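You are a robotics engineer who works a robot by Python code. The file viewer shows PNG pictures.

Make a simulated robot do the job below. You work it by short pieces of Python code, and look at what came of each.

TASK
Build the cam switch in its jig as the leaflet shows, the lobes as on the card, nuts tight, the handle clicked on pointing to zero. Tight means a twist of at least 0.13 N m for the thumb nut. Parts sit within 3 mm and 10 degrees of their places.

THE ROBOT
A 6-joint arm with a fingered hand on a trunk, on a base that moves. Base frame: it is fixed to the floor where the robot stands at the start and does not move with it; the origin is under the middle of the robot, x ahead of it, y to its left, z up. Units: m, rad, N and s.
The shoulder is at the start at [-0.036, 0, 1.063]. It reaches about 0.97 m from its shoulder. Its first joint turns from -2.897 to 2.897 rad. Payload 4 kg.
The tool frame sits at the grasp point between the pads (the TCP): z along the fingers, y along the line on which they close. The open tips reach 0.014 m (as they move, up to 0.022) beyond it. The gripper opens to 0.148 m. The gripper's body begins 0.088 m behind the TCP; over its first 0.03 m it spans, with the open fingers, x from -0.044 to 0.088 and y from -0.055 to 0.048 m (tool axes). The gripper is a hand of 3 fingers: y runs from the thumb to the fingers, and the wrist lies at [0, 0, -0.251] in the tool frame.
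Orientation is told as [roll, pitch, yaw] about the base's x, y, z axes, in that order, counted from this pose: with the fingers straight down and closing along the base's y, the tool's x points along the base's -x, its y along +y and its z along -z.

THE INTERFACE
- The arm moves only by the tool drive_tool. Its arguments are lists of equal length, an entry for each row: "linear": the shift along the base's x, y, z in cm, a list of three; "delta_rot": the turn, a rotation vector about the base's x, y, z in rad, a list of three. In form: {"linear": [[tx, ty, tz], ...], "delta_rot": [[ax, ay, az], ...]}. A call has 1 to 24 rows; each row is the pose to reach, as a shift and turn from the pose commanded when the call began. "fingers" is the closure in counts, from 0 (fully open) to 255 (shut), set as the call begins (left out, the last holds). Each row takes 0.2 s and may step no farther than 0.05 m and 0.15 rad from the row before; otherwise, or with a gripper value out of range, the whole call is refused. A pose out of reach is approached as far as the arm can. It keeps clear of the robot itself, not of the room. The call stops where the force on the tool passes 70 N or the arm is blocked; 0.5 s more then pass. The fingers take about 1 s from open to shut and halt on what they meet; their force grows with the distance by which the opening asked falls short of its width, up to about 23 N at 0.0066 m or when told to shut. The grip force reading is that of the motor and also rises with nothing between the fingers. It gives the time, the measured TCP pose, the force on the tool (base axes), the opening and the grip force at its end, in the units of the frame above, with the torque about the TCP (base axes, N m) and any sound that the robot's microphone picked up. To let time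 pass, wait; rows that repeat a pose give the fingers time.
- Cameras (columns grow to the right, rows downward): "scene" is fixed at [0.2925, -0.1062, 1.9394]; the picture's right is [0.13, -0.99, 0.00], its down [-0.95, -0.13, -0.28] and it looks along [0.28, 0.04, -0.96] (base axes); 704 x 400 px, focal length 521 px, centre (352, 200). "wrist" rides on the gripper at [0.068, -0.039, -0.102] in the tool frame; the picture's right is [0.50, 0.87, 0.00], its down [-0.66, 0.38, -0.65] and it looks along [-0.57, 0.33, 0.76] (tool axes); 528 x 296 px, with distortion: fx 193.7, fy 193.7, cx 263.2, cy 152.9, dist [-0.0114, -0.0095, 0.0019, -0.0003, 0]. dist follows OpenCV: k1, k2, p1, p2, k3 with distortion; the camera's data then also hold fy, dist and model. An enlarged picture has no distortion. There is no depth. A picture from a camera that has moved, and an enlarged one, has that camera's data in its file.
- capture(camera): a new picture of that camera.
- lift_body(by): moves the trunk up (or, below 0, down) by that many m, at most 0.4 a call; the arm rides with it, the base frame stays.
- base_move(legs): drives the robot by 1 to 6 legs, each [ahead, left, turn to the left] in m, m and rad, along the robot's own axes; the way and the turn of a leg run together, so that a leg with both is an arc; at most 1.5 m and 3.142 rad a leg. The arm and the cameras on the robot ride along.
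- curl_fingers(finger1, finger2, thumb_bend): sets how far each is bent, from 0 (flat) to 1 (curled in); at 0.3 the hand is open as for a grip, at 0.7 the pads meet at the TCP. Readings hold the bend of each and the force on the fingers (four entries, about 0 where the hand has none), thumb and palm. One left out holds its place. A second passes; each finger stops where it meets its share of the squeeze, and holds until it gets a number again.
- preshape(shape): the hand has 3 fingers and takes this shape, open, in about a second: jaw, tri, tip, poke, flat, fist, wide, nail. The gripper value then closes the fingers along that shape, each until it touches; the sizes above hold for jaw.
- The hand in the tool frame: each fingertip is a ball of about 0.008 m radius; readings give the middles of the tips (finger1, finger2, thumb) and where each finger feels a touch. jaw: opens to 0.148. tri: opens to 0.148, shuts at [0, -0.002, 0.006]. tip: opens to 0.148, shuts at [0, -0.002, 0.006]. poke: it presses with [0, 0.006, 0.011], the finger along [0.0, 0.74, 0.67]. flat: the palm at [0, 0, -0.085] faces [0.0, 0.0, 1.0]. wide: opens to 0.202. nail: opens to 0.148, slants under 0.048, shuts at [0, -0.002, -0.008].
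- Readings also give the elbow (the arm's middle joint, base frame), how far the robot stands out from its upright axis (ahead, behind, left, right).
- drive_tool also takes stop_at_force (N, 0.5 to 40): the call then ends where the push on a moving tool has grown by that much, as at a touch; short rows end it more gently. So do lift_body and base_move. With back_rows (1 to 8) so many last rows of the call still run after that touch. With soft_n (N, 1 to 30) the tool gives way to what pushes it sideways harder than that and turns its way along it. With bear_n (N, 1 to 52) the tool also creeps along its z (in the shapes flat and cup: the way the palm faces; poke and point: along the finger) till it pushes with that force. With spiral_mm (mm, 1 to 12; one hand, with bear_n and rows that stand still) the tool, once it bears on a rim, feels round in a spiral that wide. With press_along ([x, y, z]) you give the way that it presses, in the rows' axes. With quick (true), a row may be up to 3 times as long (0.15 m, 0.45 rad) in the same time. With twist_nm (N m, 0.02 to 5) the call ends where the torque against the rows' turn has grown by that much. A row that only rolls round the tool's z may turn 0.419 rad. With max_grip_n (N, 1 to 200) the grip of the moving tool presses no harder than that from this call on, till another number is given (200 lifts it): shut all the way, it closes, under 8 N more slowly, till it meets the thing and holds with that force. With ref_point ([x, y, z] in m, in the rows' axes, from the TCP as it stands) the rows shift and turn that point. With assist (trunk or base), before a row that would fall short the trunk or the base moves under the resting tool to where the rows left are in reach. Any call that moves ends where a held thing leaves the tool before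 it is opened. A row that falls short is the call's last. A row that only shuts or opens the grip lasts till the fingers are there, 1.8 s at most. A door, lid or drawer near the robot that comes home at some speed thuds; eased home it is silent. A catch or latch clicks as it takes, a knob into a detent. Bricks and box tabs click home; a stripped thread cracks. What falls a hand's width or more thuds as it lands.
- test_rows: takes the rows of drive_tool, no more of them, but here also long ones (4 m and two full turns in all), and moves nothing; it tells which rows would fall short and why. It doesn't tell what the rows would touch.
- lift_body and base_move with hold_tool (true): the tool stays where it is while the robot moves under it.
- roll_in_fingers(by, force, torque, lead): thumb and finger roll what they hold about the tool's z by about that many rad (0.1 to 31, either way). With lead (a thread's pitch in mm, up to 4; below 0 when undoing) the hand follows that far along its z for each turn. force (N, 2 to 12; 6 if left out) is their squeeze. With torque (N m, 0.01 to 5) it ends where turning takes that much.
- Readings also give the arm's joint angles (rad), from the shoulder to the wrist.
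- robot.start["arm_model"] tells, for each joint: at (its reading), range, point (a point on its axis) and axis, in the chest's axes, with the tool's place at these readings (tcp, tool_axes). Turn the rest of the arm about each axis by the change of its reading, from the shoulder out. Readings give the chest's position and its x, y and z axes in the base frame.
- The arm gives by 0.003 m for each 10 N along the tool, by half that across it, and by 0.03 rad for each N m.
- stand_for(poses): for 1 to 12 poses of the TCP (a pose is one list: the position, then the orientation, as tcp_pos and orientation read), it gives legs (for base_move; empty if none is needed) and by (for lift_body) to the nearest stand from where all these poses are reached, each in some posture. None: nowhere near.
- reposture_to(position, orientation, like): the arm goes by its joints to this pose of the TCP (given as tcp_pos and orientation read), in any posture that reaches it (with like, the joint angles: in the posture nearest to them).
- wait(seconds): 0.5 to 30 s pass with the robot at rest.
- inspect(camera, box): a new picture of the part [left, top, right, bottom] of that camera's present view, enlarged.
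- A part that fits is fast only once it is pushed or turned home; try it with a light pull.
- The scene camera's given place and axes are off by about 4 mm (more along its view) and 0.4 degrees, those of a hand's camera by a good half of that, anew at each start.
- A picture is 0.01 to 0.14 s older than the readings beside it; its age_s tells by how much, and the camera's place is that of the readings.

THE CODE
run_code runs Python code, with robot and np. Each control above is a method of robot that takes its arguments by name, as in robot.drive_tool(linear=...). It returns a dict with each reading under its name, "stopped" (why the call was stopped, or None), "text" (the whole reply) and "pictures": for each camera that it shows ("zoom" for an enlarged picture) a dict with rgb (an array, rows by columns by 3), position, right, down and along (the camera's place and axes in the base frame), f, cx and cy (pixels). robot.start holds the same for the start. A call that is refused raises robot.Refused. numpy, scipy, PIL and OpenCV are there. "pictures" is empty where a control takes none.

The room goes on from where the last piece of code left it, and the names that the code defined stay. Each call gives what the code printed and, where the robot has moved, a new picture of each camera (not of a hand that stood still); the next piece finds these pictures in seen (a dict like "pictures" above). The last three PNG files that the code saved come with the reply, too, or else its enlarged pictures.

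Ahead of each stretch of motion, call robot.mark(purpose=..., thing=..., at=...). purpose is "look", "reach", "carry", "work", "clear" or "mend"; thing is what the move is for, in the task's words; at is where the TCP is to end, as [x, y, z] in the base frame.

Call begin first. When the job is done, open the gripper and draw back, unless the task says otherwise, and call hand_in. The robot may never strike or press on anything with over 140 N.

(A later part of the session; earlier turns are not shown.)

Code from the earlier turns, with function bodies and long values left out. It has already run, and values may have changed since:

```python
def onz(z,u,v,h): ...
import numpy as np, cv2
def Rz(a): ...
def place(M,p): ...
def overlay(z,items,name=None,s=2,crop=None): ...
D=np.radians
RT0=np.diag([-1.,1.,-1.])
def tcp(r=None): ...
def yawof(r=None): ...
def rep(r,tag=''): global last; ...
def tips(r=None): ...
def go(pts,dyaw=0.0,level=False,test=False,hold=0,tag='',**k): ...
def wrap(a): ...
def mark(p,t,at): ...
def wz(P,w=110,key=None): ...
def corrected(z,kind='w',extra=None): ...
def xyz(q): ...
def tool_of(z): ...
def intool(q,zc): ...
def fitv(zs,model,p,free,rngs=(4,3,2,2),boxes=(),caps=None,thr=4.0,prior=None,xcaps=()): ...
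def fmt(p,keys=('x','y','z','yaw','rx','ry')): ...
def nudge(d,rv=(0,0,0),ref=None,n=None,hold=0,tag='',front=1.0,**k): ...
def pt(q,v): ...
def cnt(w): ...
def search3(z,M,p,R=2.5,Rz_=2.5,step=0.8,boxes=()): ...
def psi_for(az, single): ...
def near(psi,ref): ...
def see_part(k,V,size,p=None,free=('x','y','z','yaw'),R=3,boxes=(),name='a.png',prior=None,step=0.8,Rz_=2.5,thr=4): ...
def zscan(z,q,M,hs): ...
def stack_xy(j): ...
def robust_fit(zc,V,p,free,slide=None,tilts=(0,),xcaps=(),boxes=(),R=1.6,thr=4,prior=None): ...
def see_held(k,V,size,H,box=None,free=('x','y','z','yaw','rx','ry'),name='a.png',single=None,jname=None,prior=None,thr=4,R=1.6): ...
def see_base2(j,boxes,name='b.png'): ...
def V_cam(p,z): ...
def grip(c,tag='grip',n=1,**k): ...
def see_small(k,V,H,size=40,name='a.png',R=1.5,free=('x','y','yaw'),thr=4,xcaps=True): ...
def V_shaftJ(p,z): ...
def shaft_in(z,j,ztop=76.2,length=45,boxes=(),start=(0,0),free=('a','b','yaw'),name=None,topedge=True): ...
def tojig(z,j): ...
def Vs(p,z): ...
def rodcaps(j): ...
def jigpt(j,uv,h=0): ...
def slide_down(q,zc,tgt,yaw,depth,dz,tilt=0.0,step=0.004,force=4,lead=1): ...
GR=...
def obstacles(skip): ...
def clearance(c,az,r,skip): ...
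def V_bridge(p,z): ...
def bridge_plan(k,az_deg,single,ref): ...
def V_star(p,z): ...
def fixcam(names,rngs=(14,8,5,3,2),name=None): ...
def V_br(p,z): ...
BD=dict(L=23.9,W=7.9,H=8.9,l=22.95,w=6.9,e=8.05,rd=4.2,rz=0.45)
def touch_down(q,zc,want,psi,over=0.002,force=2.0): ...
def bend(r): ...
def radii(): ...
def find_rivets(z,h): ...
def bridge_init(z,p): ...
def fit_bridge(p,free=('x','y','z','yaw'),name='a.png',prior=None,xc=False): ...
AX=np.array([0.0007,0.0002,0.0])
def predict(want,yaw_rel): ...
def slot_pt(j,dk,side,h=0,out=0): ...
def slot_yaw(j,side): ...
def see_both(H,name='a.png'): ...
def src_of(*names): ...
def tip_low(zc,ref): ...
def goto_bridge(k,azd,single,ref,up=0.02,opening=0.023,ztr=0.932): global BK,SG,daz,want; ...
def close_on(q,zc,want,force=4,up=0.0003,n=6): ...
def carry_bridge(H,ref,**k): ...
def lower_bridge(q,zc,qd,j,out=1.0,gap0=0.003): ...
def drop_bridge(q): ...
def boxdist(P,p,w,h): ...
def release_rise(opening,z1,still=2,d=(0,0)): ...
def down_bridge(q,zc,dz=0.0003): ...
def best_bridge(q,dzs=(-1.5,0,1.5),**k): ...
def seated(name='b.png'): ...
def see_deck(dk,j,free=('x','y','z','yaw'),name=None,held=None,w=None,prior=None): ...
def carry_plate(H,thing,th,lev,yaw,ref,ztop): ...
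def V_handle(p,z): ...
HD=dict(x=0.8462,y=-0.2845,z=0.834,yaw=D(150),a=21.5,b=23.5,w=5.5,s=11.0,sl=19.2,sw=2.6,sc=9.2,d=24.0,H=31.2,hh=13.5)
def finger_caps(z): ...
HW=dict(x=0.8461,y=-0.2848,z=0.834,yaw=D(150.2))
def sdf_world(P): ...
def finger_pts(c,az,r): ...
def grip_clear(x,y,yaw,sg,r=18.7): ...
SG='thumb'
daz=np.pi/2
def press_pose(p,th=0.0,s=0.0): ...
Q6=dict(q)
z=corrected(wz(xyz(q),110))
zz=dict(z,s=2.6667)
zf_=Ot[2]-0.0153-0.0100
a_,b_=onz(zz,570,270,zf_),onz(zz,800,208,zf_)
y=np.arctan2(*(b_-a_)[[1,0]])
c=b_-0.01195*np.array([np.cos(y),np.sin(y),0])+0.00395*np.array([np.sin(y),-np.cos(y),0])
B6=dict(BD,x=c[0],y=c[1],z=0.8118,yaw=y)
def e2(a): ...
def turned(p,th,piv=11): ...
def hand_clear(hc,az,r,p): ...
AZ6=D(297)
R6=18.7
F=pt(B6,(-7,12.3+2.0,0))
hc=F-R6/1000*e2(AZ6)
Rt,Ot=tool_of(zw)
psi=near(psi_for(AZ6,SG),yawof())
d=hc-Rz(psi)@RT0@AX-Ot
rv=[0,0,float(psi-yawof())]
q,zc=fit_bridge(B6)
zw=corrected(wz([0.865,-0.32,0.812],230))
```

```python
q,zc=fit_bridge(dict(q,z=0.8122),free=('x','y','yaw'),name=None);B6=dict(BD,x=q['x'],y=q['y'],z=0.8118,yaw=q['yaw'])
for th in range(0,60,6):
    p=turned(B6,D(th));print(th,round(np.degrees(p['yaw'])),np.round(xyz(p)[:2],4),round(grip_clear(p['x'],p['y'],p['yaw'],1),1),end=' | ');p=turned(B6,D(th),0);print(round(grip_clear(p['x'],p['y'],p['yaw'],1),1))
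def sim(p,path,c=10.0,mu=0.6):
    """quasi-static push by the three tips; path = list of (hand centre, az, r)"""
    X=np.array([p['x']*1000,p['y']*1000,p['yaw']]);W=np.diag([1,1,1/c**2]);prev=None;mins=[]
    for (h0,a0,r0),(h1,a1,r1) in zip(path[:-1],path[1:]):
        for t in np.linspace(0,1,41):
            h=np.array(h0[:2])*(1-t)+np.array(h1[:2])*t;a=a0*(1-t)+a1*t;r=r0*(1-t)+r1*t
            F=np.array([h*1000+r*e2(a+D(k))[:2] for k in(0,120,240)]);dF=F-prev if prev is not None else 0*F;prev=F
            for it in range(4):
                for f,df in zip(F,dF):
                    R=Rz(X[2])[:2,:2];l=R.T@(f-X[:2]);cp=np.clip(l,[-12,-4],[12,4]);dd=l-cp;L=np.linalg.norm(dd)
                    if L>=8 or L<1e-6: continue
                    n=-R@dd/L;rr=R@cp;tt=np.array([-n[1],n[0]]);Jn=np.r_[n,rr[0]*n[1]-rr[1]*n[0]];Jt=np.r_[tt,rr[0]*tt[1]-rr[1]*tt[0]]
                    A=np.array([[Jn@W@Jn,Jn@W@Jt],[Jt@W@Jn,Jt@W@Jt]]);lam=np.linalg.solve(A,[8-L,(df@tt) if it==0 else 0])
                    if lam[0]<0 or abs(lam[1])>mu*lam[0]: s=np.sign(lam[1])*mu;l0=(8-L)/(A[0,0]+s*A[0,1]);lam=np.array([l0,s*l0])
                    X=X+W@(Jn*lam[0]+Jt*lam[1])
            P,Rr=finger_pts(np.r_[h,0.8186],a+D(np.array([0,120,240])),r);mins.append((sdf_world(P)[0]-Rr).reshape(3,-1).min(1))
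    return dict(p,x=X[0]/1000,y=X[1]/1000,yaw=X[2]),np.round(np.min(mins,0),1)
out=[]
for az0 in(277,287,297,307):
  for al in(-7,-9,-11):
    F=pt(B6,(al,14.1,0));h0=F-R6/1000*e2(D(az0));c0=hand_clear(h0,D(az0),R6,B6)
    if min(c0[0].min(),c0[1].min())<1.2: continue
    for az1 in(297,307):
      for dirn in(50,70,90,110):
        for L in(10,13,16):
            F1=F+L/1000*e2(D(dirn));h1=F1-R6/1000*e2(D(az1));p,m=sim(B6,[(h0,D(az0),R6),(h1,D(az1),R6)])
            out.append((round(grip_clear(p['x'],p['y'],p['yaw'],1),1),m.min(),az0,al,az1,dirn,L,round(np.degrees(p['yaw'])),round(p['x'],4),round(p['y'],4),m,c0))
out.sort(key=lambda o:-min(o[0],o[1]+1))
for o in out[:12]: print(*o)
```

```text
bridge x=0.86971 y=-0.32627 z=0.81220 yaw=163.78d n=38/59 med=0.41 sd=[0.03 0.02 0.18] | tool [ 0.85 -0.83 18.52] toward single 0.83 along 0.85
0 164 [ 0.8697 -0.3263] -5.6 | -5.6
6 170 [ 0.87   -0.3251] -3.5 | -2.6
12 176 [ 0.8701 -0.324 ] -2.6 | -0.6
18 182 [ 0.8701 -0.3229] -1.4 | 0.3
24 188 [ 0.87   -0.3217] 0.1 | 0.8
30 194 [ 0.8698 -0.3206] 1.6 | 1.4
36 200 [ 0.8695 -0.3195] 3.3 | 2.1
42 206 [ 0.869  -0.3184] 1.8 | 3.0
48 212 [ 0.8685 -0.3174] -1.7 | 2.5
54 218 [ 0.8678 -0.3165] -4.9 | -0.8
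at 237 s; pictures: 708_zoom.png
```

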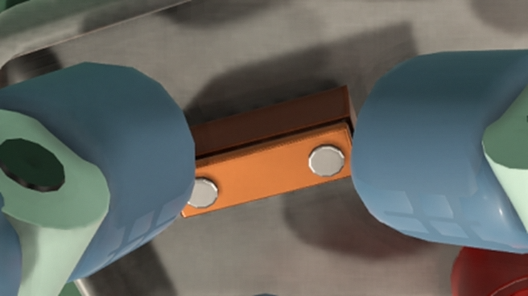

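```python
zz=dict(zc,s=1);za=corrected(wz(pt(B6,(-4,22,-2)),88));im=overlay(za,[np.linspace(*GR['right'],400)],'a.png',s=2.667)
out=[]
for az0 in(277,287,297,307):
  for al in(-7,-9,-11,-13):
    F=pt(B6,(al,13.7 if al>-12 else 13.4,0));h0=F-R6/1000*e2(D(az0));c0=hand_clear(h0,D(az0),R6,B6);print(az0,al,*c0)
    if min(c0[0].min(),c0[1].min())<0.7: continue
    for az1 in(287,297,307):
      for dirn in(50,70,90,110):
        for L in(10,13,16):
            F1=F+L/1000*e2(D(dirn));h1=F1-R6/1000*e2(D(az1));p,m=sim(B6,[(h0,D(az0),R6),(h1,D(az1),R6)])
            out.append((round(grip_clear(p['x'],p['y'],p['yaw'],1),1),m.min(),az0,al,az1,dirn,L,round(np.degrees(p['yaw'])),round(p['x'],4),round(p['y'],4),m))
out.sort(key=lambda o:-min(o[0],o[1]+2))
for o in out[:12]: print(*o)
```

```text
277 -7 [0.6 6.  5. ] [ 1.4  6.2 -1.2]
277 -9 [0.5 4.2 5.3] [ 1.4  6.2 -3.1]
277 -11 [0.5 2.6 5.8] [ 1.4  6.4 -4.9]
277 -13 [0.6 1.  6.1] [ 1.2  7.2 -6.1]
287 -7 [ 0.7  9.5 10.3] [1.4 6.3 1.6]
287 -9 [ 0.7  9.7 10.6] [ 1.4  6.3 -0.4]
287 -11 [ 0.6  7.8 11. ] [ 1.4  6.3 -2.4]
287 -13 [ 0.8  6.  11.1] [ 1.2  6.6 -4.4]
297 -7 [ 0.9  3.1 11.6] [1.4 5.5 3.7]
297 -9 [ 0.9  5.1 11.5] [1.4 5.5 1.7]
297 -11 [ 0.8  7.  11.5] [ 1.4  5.5 -0.3]
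297 -13 [ 1.   8.9 11.7] [ 1.2  5.8 -2.3]
307 -7 [ 1.2 -4.1  6.2] [1.4 3.8 6.1]
307 -9 [ 1.1 -2.3  6.1] [1.4 3.8 4.3]
307 -11 [ 1.1 -0.4  6. ] [1.4 3.8 2.6]
307 -13 [1.2 1.5 6.2] [1.2 4.1 0.8]
2.1 0.7 287 -7 307 50 16 198 0.8735 -0.3196 [0.7 1.8 8.9]
1.9 0.7 287 -7 297 50 16 198 0.8735 -0.3195 [0.7 7.7 3. ]
1.9 0.9 297 -7 307 50 16 198 0.8735 -0.3195 [0.9 1.4 8.9]
1.8 0.9 297 -7 297 50 16 197 0.8735 -0.3195 [0.9 3.1 3. ]
1.8 0.8 297 -9 297 70 16 202 0.8717 -0.3173 [0.9 3.9 0.8]
1.9 -1.0 297 -9 307 70 16 202 0.8717 -0.3173 [ 0.9 -1.   6.9]
0.8 0.2 287 -7 307 50 13 192 0.8731 -0.3208 [ 0.7  0.2 10.3]
0.7 0.7 287 -7 297 50 13 192 0.8731 -0.3208 [0.7 6.5 5.3]
0.7 0.0 297 -7 287 50 13 192 0.8731 -0.3208 [0.9 3.1 0. ]
0.7 0.2 297 -7 307 50 13 192 0.8731 -0.3208 [ 0.9  0.2 11.4]
0.6 0.0 287 -7 287 50 13 192 0.8731 -0.3208 [0.7 6.3 0. ]
0.6 0.9 297 -7 297 50 13 192 0.8731 -0.3208 [0.9 3.1 5.3]
at 237 s; pictures: a.png
```

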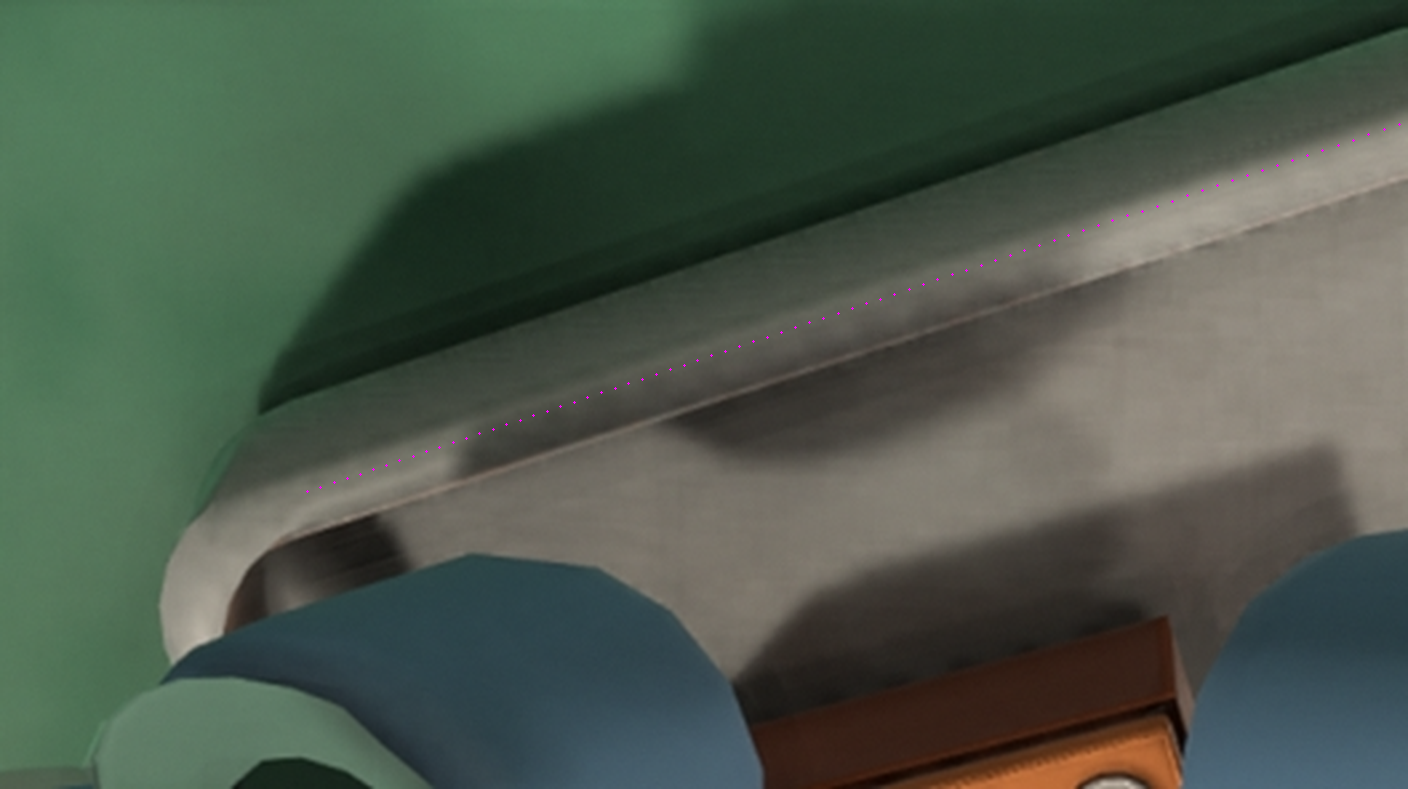

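```python
AZ6=D(297);F=pt(B6,(-8,13.4,0));hc=F-R6/1000*e2(AZ6);print(hand_clear(hc,AZ6,R6,B6))
Rt,Ot=tool_of(zc);psi=near(psi_for(AZ6,SG),yawof());d=hc-Rz(psi)@RT0@AX-Ot;d[2]=-(intool(q,zc)[0][2]-0.0075)
H=intool(dict(q,x=q['x']-d[0],y=q['y']-d[1],z=q['z']-d[2]),zc)
nudge(d,n=5,front=0.2,stop_at_force=2.0);print(tips(),radii())
q,zc=fit_bridge(H)
```

```text
(array([ 1.1,  4. , 11.9]), array([1.1, 5.8, 2.7]))
nudge mm [ -4.18   0.56 -11.02] deg [0. 0. 0.]
 t=238.4 stop: None | tcp [0.8648, -0.3242, 0.8186] ori(deg) [-0.11 -0.06 26.76] F [-0.1, -0.5, 0.2] M [0.0, 0.01, -0.01] | w 0.022 gf 0.1 ff [0.0, 0.0, 0.1, 0.1, 0.0, 0.0] J7 -2.327
   > joints allow a turn about the tool's z of: [5.236, -0.698]
[[ 15.7   8.8   5.9]
 [-15.8   8.6   6.2]
 [  0.3 -18.    6.6]] [18. 18. 18.]
bridge x=0.86746 y=-0.32644 z=0.81268 yaw=163.43d rx=0.04d ry=0.08d n=52/78 med=0.36 sd=[0.09 0.12 0.19 0.2 ] | tool [-2.37 -3.84  6.13] toward single 3.84 along -2.37
at 238 s; pictures: scene, wrist, a.png
```

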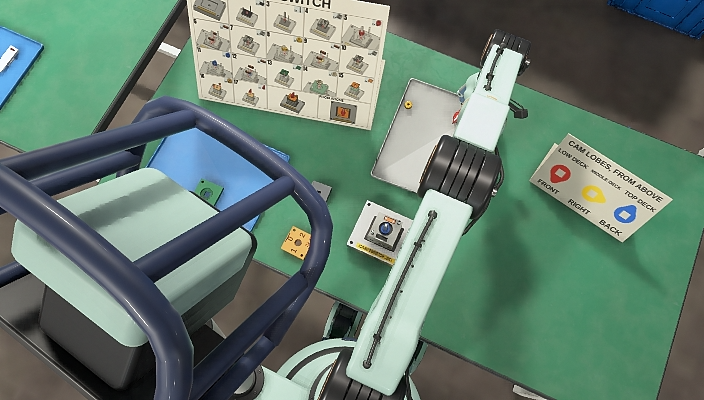

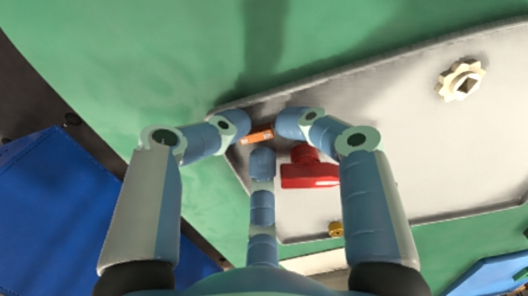

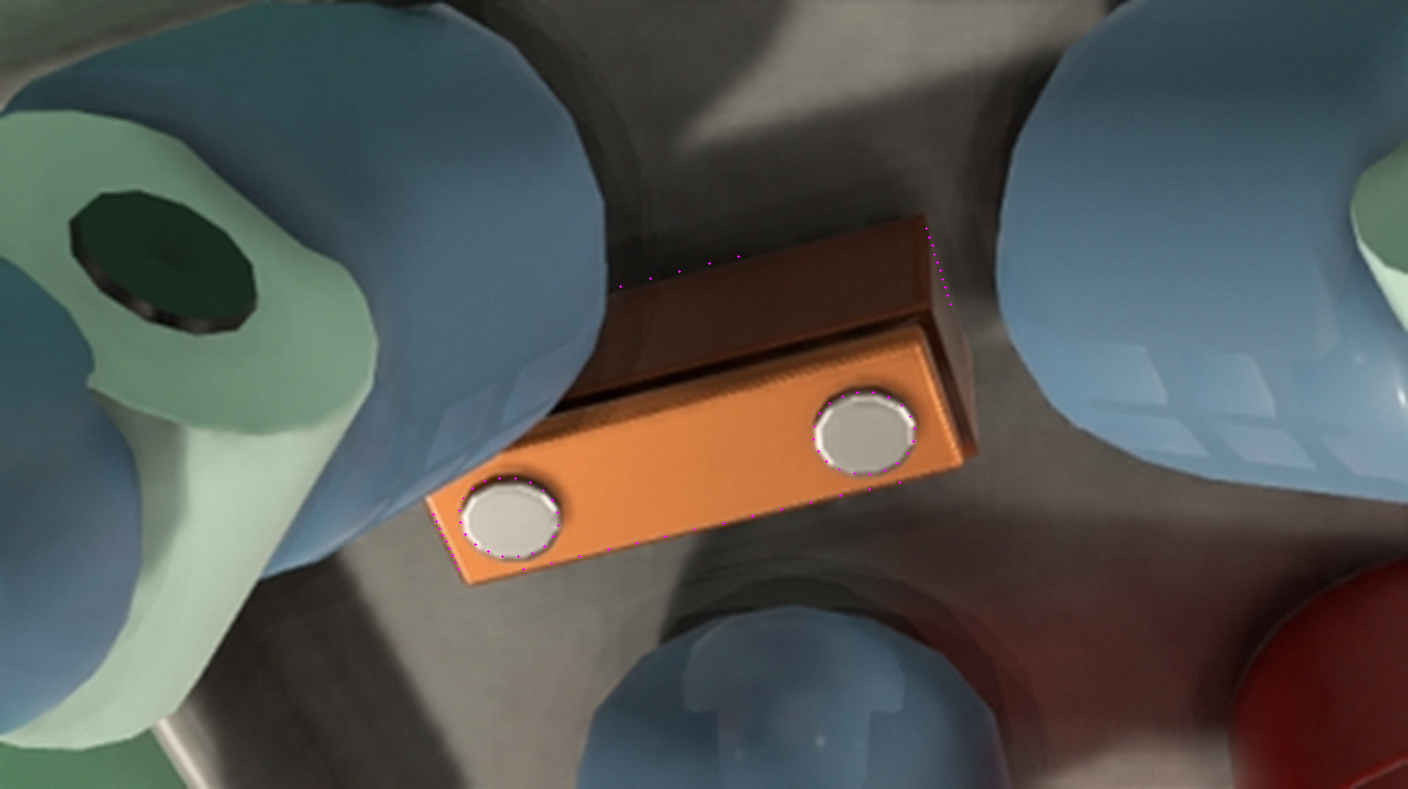

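```python
Rt,Ot=tool_of(zc);h0=Ot+Rt@AX+(xyz(B6)-xyz(q));h0[2]=0;az0=yawof()+np.pi-D(270)
for dirn in(50,60,70):
    for L in(15,17,19):
        p,m=sim(B6,[(h0,az0,18.3),(h0+L/1000*e2(D(dirn)),az0+D(2),18.3)]);h1=h0+L/1000*e2(D(dirn));rel_=Rz(p['yaw']).T@(h1-xyz(p))*1000
        print(dirn,L,round(np.degrees(p['yaw'])),np.round(xyz(p)[:2],4),m,'grip',round(grip_clear(p['x'],p['y'],p['yaw'],1,18),1),np.round(rel_[:2],1))
d=0.0165*e2(D(58))+[0,0,0.0005];p,m=sim(B6,[(h0,az0,18.3),(h0+d,az0+D(2),18.3)])
p=dict(p,x=p['x']-B6['x']+q['x'],y=p['y']-B6['y']+q['y'],z=q['z'])
nudge(d,[0,0,D(2)],n=5,stop_at_force=3);print(tips(),radii())
q,zc=fit_bridge(p)
zw=corrected(wz([0.865,-0.32,0.812],230));overlay(zw,[np.linspace(*GR['right'],150),np.linspace(*GR['back'],100),place(V_handle(dict(HD,hub=0),zw),HW)[0]],'b.png',s=2.667)
```

```text
50 15 199 [ 0.8738 -0.3192] [1.8 3.8 3.9] grip 2.1 [-3.1 -6. ]
50 17 202 [ 0.8738 -0.3186] [1.8 3.8 2.5] grip 2.9 [-4.9 -6.2]
50 19 205 [ 0.8739 -0.318 ] [1.8 3.8 1.2] grip 3.7 [-6.7 -6.3]
60 15 201 [ 0.8735 -0.3173] [1.8 3.6 2.3] grip 1.1 [-1.4 -6.1]
60 17 204 [ 0.8736 -0.3162] [1.8 3.6 0.6] grip 1.6 [-2.9 -6.2]
60 19 208 [ 0.8736 -0.3152] [ 1.8  3.7 -1.1] grip 2.3 [-4.5 -6.3]
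70 15 201 [ 0.8724 -0.3157] [1.8 2.1 1.3] grip -0.4 [-0.  -6.1]
70 17 205 [ 0.8726 -0.3142] [ 1.8  2.2 -0.6] grip -0.2 [-1.1 -6.3]
70 19 208 [ 0.8726 -0.3128] [ 1.8  2.2 -2.5] grip 0.0 [-2.3 -6.3]
nudge mm [ 8.74 13.99  0.5 ] deg [0. 0. 2.]
 t=239.8 stop: None | tcp [0.8733, -0.3105, 0.8192] ori(deg) [-0.11  0.06 28.82] F [0.7, 0.6, 0.5] M [-0.04, -0.04, 0.04] | w 0.022 gf 0.0 ff [0.0, 0.0, 0.1, 0.0, 0.1, 0.0] J7 -2.337
   > joints allow a turn about the tool's z of: [5.236, -0.524]
[[ 15.7   8.8   5.9]
 [-15.8   8.6   6.2]
 [  0.3 -18.    6.6]] [18. 18. 18.]
bridge x=0.87396 y=-0.31567 z=0.81332 yaw=180.91d n=56/81 med=0.31 sd=[0.06 0.1  0.15 0.15] | tool [ 1.71 -4.48  6.03] toward single 4.48 along 1.71
at 240 s; pictures: scene, wrist, a.png, b.png
```

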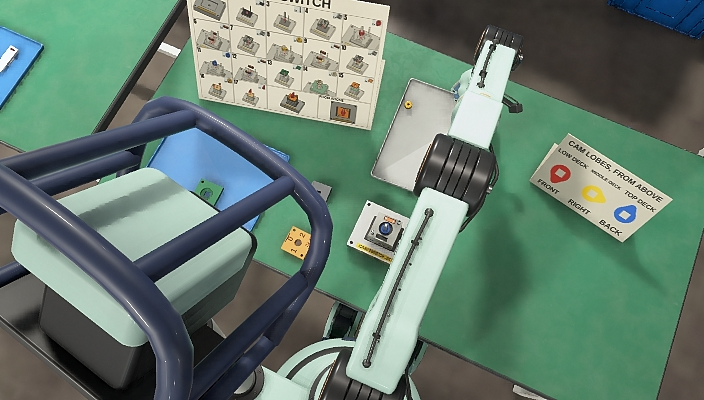

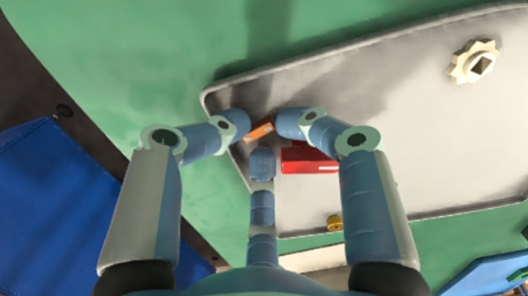

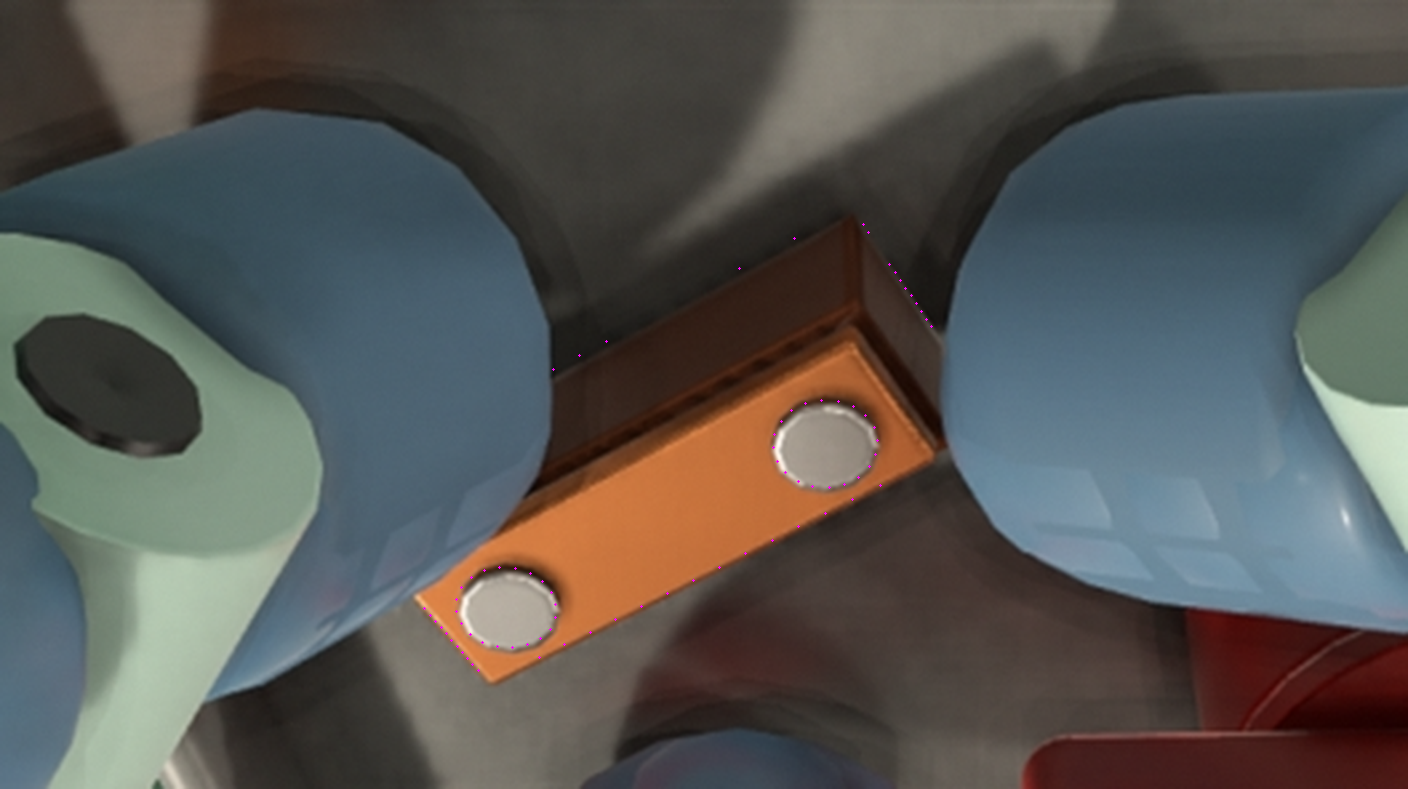

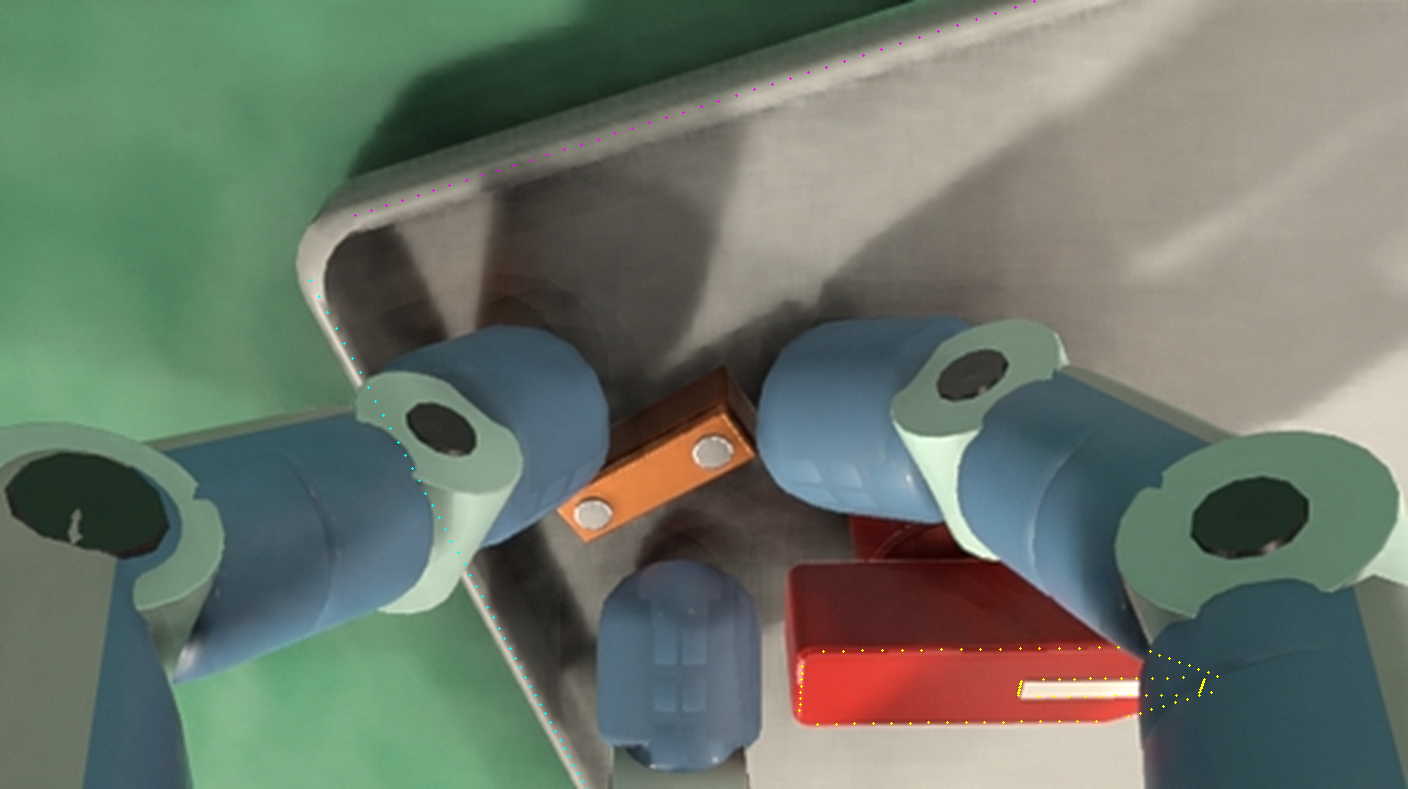

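```python
print(xyz(q)[:2],np.degrees(q['yaw']))
for mu in(0.6,1.0,1.5,3):
    for c_ in(7,10,12.6,16):
        p,m=sim(B6,[(h0,az0,18.3),(h0+d,az0+D(2),18.3)],c_,mu);print(mu,c_,round(np.degrees(p['yaw'])),np.round(xyz(p)[:2],4),end=' | ')
    print()
hh=search3(zw,V_handle(dict(HD,hub=0),zw),dict(HD,hub=0,**HW),R=2,Rz_=0.8,step=0.4);hh=fitv(zw,V_handle,hh,('x','y','yaw'),rngs=(3,2));print(fmt(hh))
print(onz(dict(zw,s=2.6667),790,575,0.8025+0.0165),onz(dict(zw,s=2.6667),800,650,0.834))
```

```text
[ 0.874  -0.3157] 180.91184890585578
0.6 7 217 [ 0.8716 -0.3194] | 0.6 10 203 [ 0.8737 -0.3169] | 0.6 12.6 194 [ 0.8752 -0.3156] | 0.6 16 186 [ 0.8765 -0.3147] | 
1.0 7 219 [ 0.8728 -0.3187] | 1.0 10 205 [ 0.8752 -0.3163] | 1.0 12.6 195 [ 0.8764 -0.3154] | 1.0 16 186 [ 0.8769 -0.3146] | 
1.5 7 222 [ 0.8738 -0.318 ] | 1.5 10 206 [ 0.8758 -0.3161] | 1.5 12.6 195 [ 0.8764 -0.3154] | 1.5 16 186 [ 0.8769 -0.3146] | 
3 7 227 [ 0.8747 -0.3171] | 3 10 206 [ 0.8759 -0.3161] | 3 12.6 195 [ 0.8764 -0.3154] | 3 16 186 [ 0.8769 -0.3146] | 
x=0.84723 y=-0.28460 z=0.83360 yaw=149.75d n=18/23 med=0.11 sd=[0.13 0.18 0.69]
[ 0.8651 -0.2995  0.819 ] [ 0.864  -0.3016  0.834 ]
at 240 s; pictures: none, as the robot has not moved
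```

```python
HW.update(x=hh['x'],y=hh['y'],yaw=hh['yaw'])
Rt,Ot=tool_of(zc);h0=Ot+Rt@AX;az0=yawof()+np.pi-D(270);B7=dict(BD,x=q['x'],y=q['y'],z=0.8118,yaw=q['yaw'])
print(hand_clear(h0,az0,18.3,B7))
def relpose(p,h,az):
    l=Rz(az).T@(xyz(p)-h)*1000;return round(l[0],1),round(l[1],1),round(np.degrees(wrap(p['yaw']+np.pi/2-az)))
for c_ in(12,18):
    p,m=sim(B7,[(h0,az0,18.3),(h0,az0,14.0)],c_,1.0);print('plain close',relpose(p,h0,az0),m)
rng=np.random.default_rng(0);out=[]
for it in range(260):
    d1=np.r_[rng.uniform(-5,5),rng.uniform(-10,1),0]/1000;a1=az0+D(rng.uniform(-25,10));r1=rng.uniform(16.5,20)
    d2=d1+np.r_[rng.uniform(-3,3),rng.uniform(-3,3),0]/1000;a2=a1+D(rng.uniform(-15,10))
    path=[(h0,az0,18.3),(h0+d1,a1,r1),(h0+d2,a2,15.0)]
    p,m=sim(B7,path,17,1.0)
    if m.min()<-0.5: continue
    r_=relpose(p,h0+d2,a2);out.append((abs(r_[1])+abs(r_[2])/4,r_,m,np.round(d1[:2]*1000,1),round(np.degrees(a1-az0)),round(r1,1),np.round(d2[:2]*1000,1),round(np.degrees(a2-az0))))
out.sort(key=lambda o:o[0])
for o in out[:8]: print(*o)
```

```text
(array([5.8, 4.1, 2.6]), array([-0.8,  7.8, -0.6]))
plain close (np.float64(3.2), np.float64(5.1), -27) [5.8 2.6 2.5]
plain close (np.float64(3.1), np.float64(5.1), -28) [5.8 2.6 2.5]
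5.95 (np.float64(3.5), np.float64(4.2), -7) [ 5.8  4.1 -0.3] [ 1.2 -7. ] -12 17.1 [ 2.7 -4.9] -23
5.95 (np.float64(3.5), np.float64(4.2), -7) [2.  2.7 1.7] [ 4.1 -9.9] -4 16.8 [ 6.3 -7.1] -18
6.05 (np.float64(3.5), np.float64(4.3), -7) [ 5.8  4.1 -0.2] [-0.3 -6. ] -17 16.8 [-3.  -7.6] -30
6.4 (np.float64(3.4), np.float64(4.4), -8) [5.8 4.1 1.5] [ 0.4 -8.8] -11 16.5 [ 1.9 -6.6] -22
6.8 (np.float64(3.6), np.float64(4.3), -10) [1.2 4.1 2.6] [ 4.  -9.1] -1 17.6 [ 2. -8.] -7
6.85 (np.float64(3.3), np.float64(4.6), -9) [ 5.   1.1 -0.3] [ 4.3 -6.4] -14 16.6 [ 5.5 -8.8] -28
7.45 (np.float64(3.1), np.float64(4.7), -11) [ 5.7  3.  -0.1] [ 3.  -6.4] -16 19.0 [ 2.8 -8.5] -29
7.45 (np.float64(3.2), np.float64(4.7), -11) [5.3 4.1 2.4] [ 2.1 -4. ] -10 18.8 [-0.9 -6. ] -17
at 240 s; pictures: none, as the robot has not moved
```

```python
out=[]
for it in range(220):
    d1=np.r_[rng.uniform(-4,3),rng.uniform(-11,-5),0]/1000;a1=az0+D(rng.uniform(-20,-4));r1=rng.uniform(16.5,18.5)
    p,m=sim(B7,[(h0,az0,18.3),(h0+d1,a1,r1)],17,1.0)
    if m.min()<0.3: continue
    for e_ in(0,4):
        a2=p['yaw']+np.pi/2+D(e_);h2=xyz(p)-0.0043*e2(a2)-0.0008*e2(a2+np.pi/2)
        p2,m2=sim(p,[(h0+d1,a1,r1),(h2,a2,16.5)],17,1.0);r_=relpose(p2,h2,a2)
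        out.append((min(m.min(),m2.min())-0.7*max(abs(r_[1])-1,0),r_,m,m2,np.round(d1[:2]*1000,1),round(np.degrees(a1-az0)),round(r1,1),np.round((h2-h0)[:2]*1000,1),round(np.degrees(a2-az0))))
out.sort(key=lambda o:-o[0])
for o in out[:8]: print(*o)
```

```text
-21.7 (np.float64(-26.2), np.float64(-11.0), 24) [5.8 4.1 0.5] [-14.7 -14.7 -14.7] [-3.3 -5.5] -20 17.2 [ 0.5 -2.1] 333
-21.82 (np.float64(-26.3), np.float64(-10.6), 23) [5.8 4.1 1.8] [-15.1 -14.8 -14.6] [-3.6 -6. ] -18 16.8 [ 0.3 -2.5] 333
-22.049999999999997 (np.float64(-26.0), np.float64(-11.5), 27) [4.9 4.1 2.6] [-14.7 -14.7 -14.5] [ 3. -6.] -8 16.6 [ 5.4 -2.9] 340
-22.47 (np.float64(-25.7), np.float64(-12.1), 28) [4.9 4.1 2.6] [-14.3 -13.5 -14.7] [ 2.2 -9.8] -9 16.6 [ 4.6 -6.3] 343
-22.49 (np.float64(-25.9), np.float64(-11.7), 24) [5.8 4.1 1.8] [-14.7 -15.  -14.7] [-3.8 -5.1] -15 17.4 [ 0.4 -0.9] 336
-22.58 (np.float64(-26.0), np.float64(-11.4), 24) [5.8 4.1 2.3] [-15.3 -14.7 -14.5] [-3.9 -5.9] -16 17.1 [ 0.2 -2. ] 334
-22.75 (np.float64(-25.5), np.float64(-12.5), 29) [5.8 4.1 2.6] [-14.7 -14.7 -14.7] [ 1.9 -8.3] -13 16.6 [ 4.6 -4.8] 338
-22.75 (np.float64(-25.5), np.float64(-12.5), 29) [5.8 4.1 2.6] [-14.7 -14.7 -14.7] [ 1.6 -6.9] -10 16.5 [ 4.2 -3.2] 341
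at 240 s; pictures: none, as the robot has not moved
```

```python
out=[]
for it in range(220):
    d1=np.r_[rng.uniform(-4,3),rng.uniform(-11,-5),0]/1000;a1=az0+D(rng.uniform(-20,-4));r1=rng.uniform(16.5,18.5)
    p,m=sim(B7,[(h0,az0,18.3),(h0+d1,a1,r1)],17,1.0)
    if m.min()<0.3: continue
    for e_ in(0,4):
        a2=near(p['yaw']+np.pi/2+D(e_),a1);h2=xyz(p)-0.0043*e2(a2)-0.0008*e2(a2+np.pi/2)
        p2,m2=sim(p,[(h0+d1,a1,r1),(h2,a2,16.5)],17,1.0);r_=relpose(p2,h2,a2)
        out.append((round(min(m.min(),m2.min())-0.7*max(abs(r_[1])-1,0),1),np.array(r_),m,m2,np.round(d1[:2]*1000,1),round(np.degrees(a1-az0)),round(r1,1),np.round((h2-h0)[:2]*1000,1),round(np.degrees(a2-az0))))
out.sort(key=lambda o:-o[0])
for o in out[:8]: print(*o)
```

```text
2.0 [ 4.   1.8 -6. ] [3.6 4.1 2.6] [3.6 4.2 2.8] [ 3.  -9.9] -8 17.3 [ 4.6 -5.9] -15
1.9 [ 4.   1.7 -6. ] [4.8 4.1 2.6] [4.8 4.6 2.4] [ 2.1 -8.9] -8 16.6 [ 4.3 -5.3] -15
1.6 [ 4.   1.8 -6. ] [5.4 4.1 2.6] [5.4 4.1 2.2] [ 1.8 -9.7] -10 16.7 [ 4.1 -6.1] -17
0.8 [ 3.9  1.9 -6. ] [4.8 4.1 2.6] [4.8 4.8 1.4] [ 2.1 -9. ] -9 17.4 [ 3.7 -4.9] -17
0.6 [ 3.9  1.7 -2. ] [3.6 4.1 2.6] [3.6 3.  1.1] [ 3.  -9.9] -8 17.3 [ 4.9 -5.8] -19
0.4 [ 4.   1.6 -1. ] [4.8 4.1 2.6] [4.8 3.5 0.8] [ 2.1 -8.9] -8 16.6 [ 4.6 -5.2] -19
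0.4 [ 2.9  3.  -9. ] [3.3 4.1 2.6] [3.3 3.8 1.8] [  2.7 -10.3] -5 16.9 [ 4.6 -5.6] -17
0.2 [ 3.9  1.7 -2. ] [5.4 4.1 2.6] [5.4 3.  0.7] [ 1.8 -9.7] -10 16.7 [ 4.3 -6. ] -21
at 240 s; pictures: none, as the robot has not moved
```

```python
d=np.array([0.0021,-0.009,0.0003]);p,m=sim(B7,[(h0,az0,18.3),(h0+d,az0-D(9),16.7)],17,1.0);print(fmt(p),m)
mark('reach','contact bridge',tcp()+[0.004,-0.0055,0])
nudge(d,[0,0,D(-9)],n=4,stop_at_force=3,fingers=cnt(0.0172));print(tips(),radii())
q,zc=fit_bridge(dict(p,z=q['z']-0.0005));print('yaw error',np.degrees(wrap(psi_for(q['yaw']+daz,SG)-yawof())))
zw=corrected(wz([0.865,-0.32,0.812],230));overlay(zw,[np.linspace(*GR['right'],150),np.linspace(*GR['back'],100),place(V_handle(dict(HD,hub=0),zw),HW)[0]],'b.png',s=2.667)
```

```text
x=0.87861 y=-0.32046 z=0.81180 yaw=188.09d [5.1 4.1 2.6]
nudge mm [ 2.1 -9.   0.3] deg [ 0.  0. -9.]
 t=241.2 stop: None | tcp [0.8734, -0.3193, 0.8208] ori(deg) [-0.11 -0.17 19.94] F [0.9, -0.3, 0.0] M [-0.01, 0.01, 0.02] | w 0.0177 gf 0.1 ff [0.0, 0.0, 0.0, 0.0, 0.0, 0.0] J7 -2.194
   > joints allow a turn about the tool's z of: [5.061, -0.698]
[[ 11.9   6.9   5.2]
 [-11.8   6.7   3.3]
 [ -0.2 -14.3   3.6]] [13.8 13.6 14.3]
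bridge x=0.87977 y=-0.32120 z=0.81328 yaw=175.00d n=54/65 med=0.30 sd=[0.09 0.1  0.17 0.19] | tool [-4.55 -2.53  7.06] toward single 2.53 along -4.55
yaw error -24.938206185937624
at 241 s; pictures: scene, wrist, a.png, b.png
```

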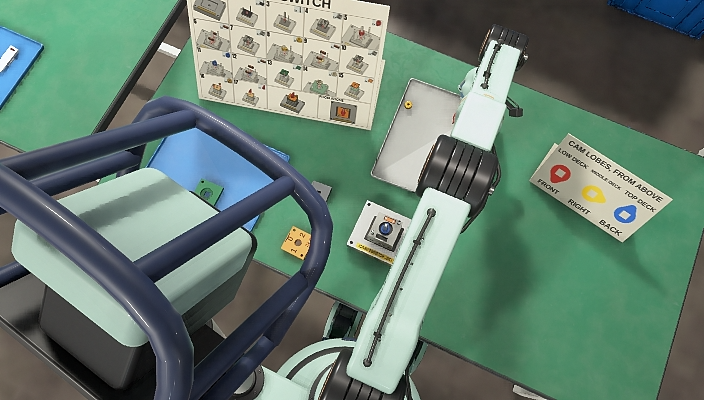

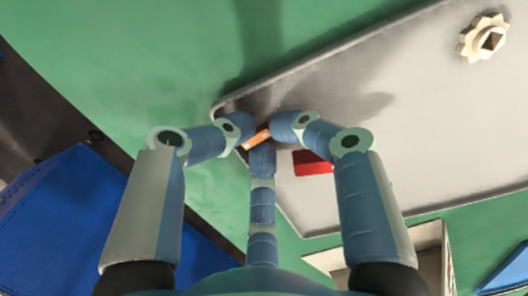

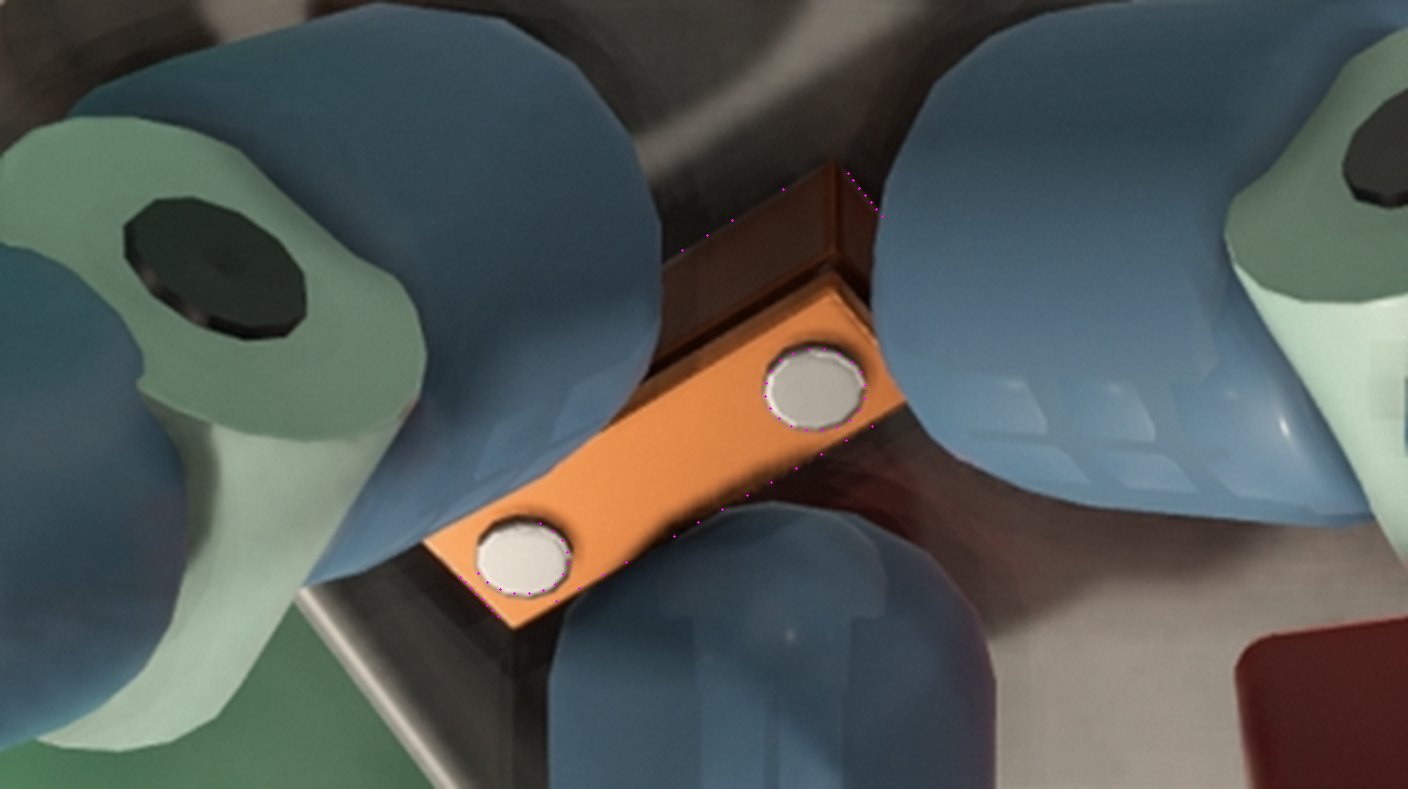

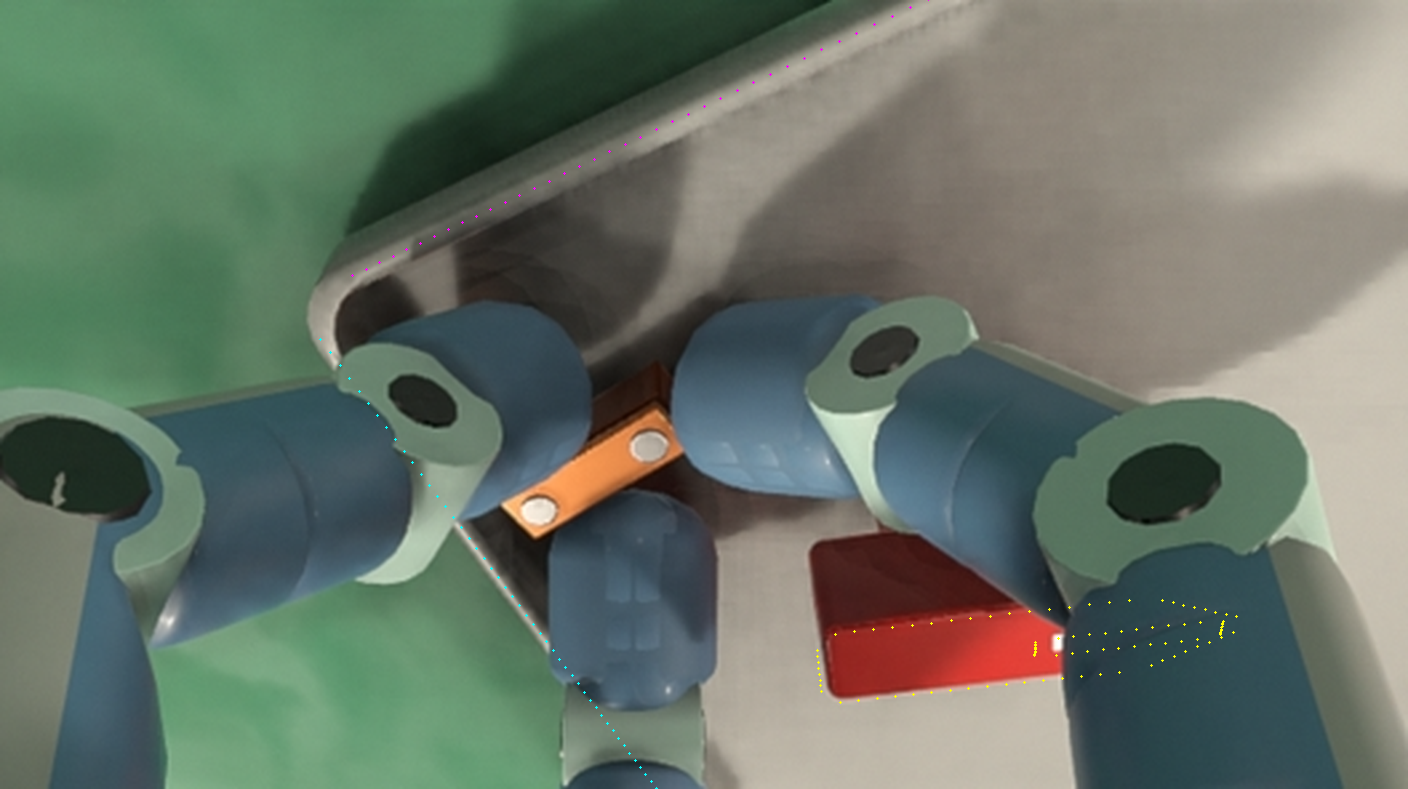

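```python
H=intool(q,zc);mark('mend','contact bridge',[0.79,-0.215,0.819])
rep(robot.drive_tool(linear=[[0,0,-0.08]]*4+[[0,0,0.3],[0,0,0.7]],delta_rot=[[0,0,0]]*6,fingers=255,max_grip_n=3.5),'grip');print(tips(),radii())
q,zc=fit_bridge(H,free=('x','y','z','yaw','rx','ry'),prior={'rx':0.1,'ry':0.1})
```

```text
grip t=243.1 stop: None | tcp [0.875, -0.3194, 0.8275] ori(deg) [-0.11 -0.11 19.94] F [-0.3, -0.5, 0.1] M [-0.03, 0.01, 0.01] | w 0.008 gf 3.1 ff [1.7, 2.8, 0.1, 0.0, 3.0, 0.0] J7 -2.196
   > touch: [[0.0031, 0.0022, 0.0069], [-0.0072, 0.001, 0.0071], [-0.0027, -0.0046, 0.0072]]
   > joints allow a turn about the tool's z of: [5.061, -0.698]
[[  7.9   4.8   4.6]
 [ -9.6   5.8   5.4]
 [ -0.1 -10.7   6.3]] [ 9.2 11.2 10.7]
rivets not found 4
bridge x=0.87605 y=-0.32401 z=0.82655 yaw=170.57d rx=1.98d ry=0.61d n=12/14 med=0.10 sd=[2.45 2.54 4.09 2.38 6.29 1.72] | tool [ 0.01 -3.35  0.93] toward single 3.35 along 0.01
at 243 s; pictures: scene, wrist, a.png
```

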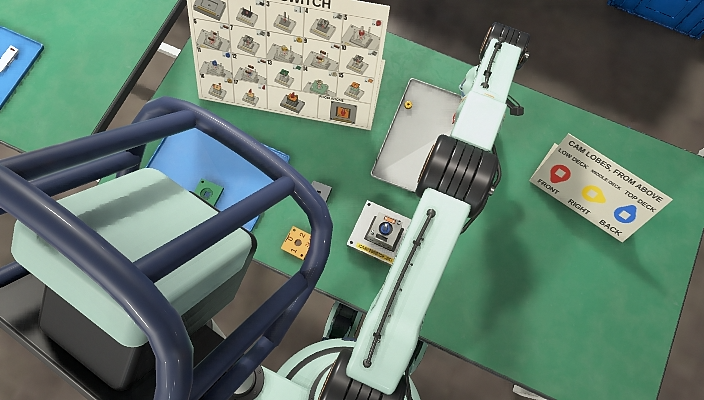

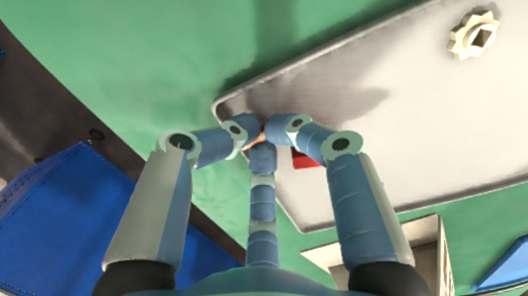

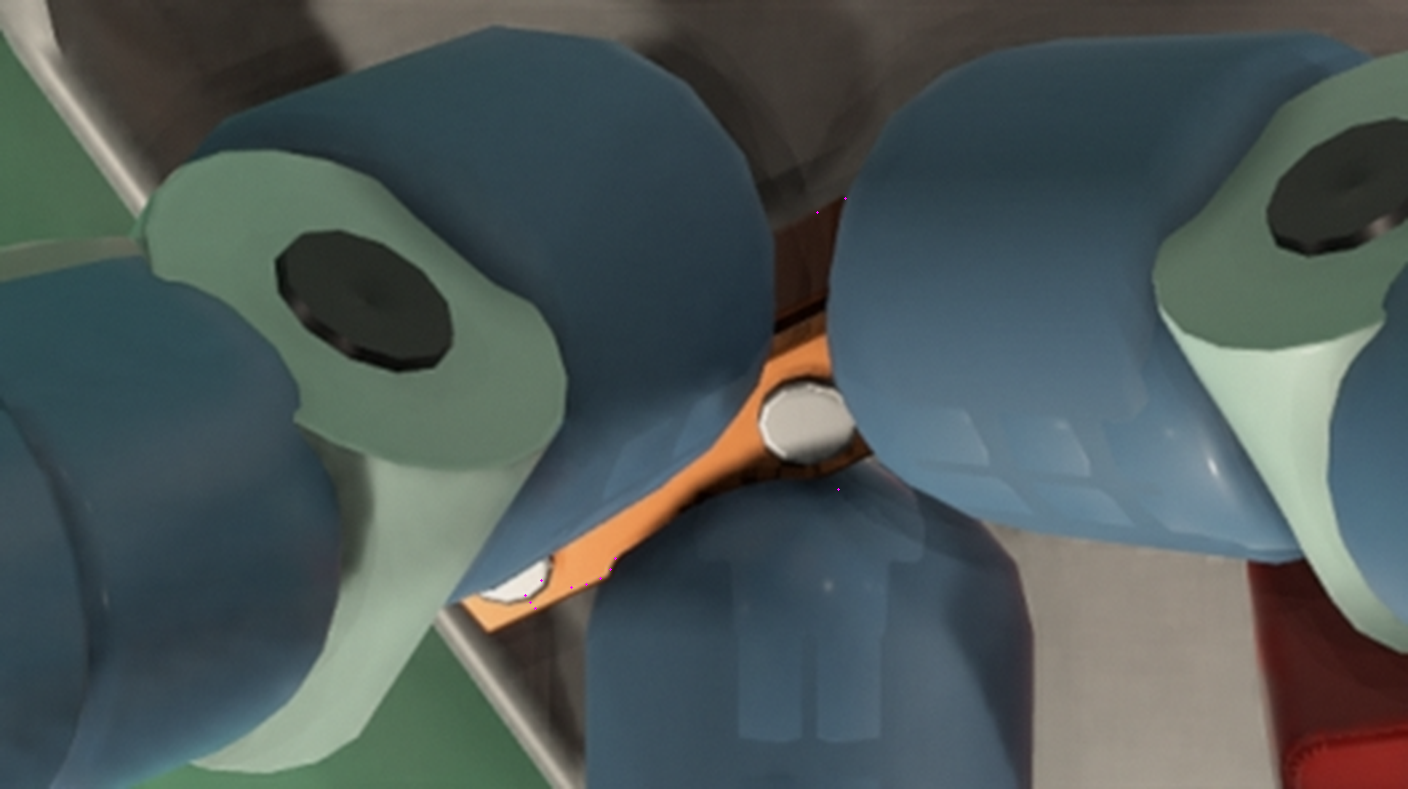

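```python
p0=tcp();T=np.array([0.795,-0.228,0.8255])
go([[p0[0],p0[1],0.862],[T[0],T[1],0.862],T],dyaw=D(-60),level=True,rad=0.018,v=0.025,yspan=(0.2,0.9),max_grip_n=3)
rep(robot.drive_tool(linear=[[0,0,-0.15*i] for i in range(1,8)],delta_rot=[[0,0,0]]*7,stop_at_force=1.8),'down');print(tips(),radii())
z=corrected(wz(tcp()-[0,0,0.008],88));overlay(z,[],'a.png',s=2.667)
```

```text
t=246.2 stop: None | tcp [0.7963, -0.2276, 0.8253] ori(deg) [ -0.29   0.   -40.05] F [0.1, 0.2, 0.1] M [0.02, 0.01, -0.01] | w 0.0067 gf 3.3 ff [0.5, 2.8, 0.0, 0.1, 2.8, 0.1] J7 -1.007
   > touch: [[0.0029, 0.0018, 0.0084], [-0.0073, 0.0018, 0.0086], [-0.0026, -0.0044, 0.0078]]
   > joints allow a turn about the tool's z of: [4.014, -1.92]
down t=247.7 stop: stopped in row 5: the force on the tool changed by as much as was asked; the commanded pose now lies on the row's line, as far along as the tool got | tcp [0.7952, -0.2284, 0.8217] ori(deg) [ -0.23   0.06 -39.94] F [0.3, 0.5, 1.0] M [-0.03, -0.02, -0.01] | w 0.0067 gf 3.2 ff [0.7, 3.5, 0.0, 0.1, 3.3, 0.0] J7 -1.009
   > touch: [[0.0032, 0.0022, 0.0078], [-0.0074, 0.0011, 0.0089], [-0.0032, -0.0059, 0.0076]]
   > joints allow a turn about the tool's z of: [4.014, -1.92]
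   > stopped in row 5: the force on the tool changed by as much as was asked; the commanded pose now lies on the row's line, as far along as the tool got
[[  9.1   6.3   5.4]
 [ -9.4   6.2   6. ]
 [ -0.1 -10.7   6.3]] [11.  11.2 10.7]
at 248 s; pictures: scene, wrist, a.png
```

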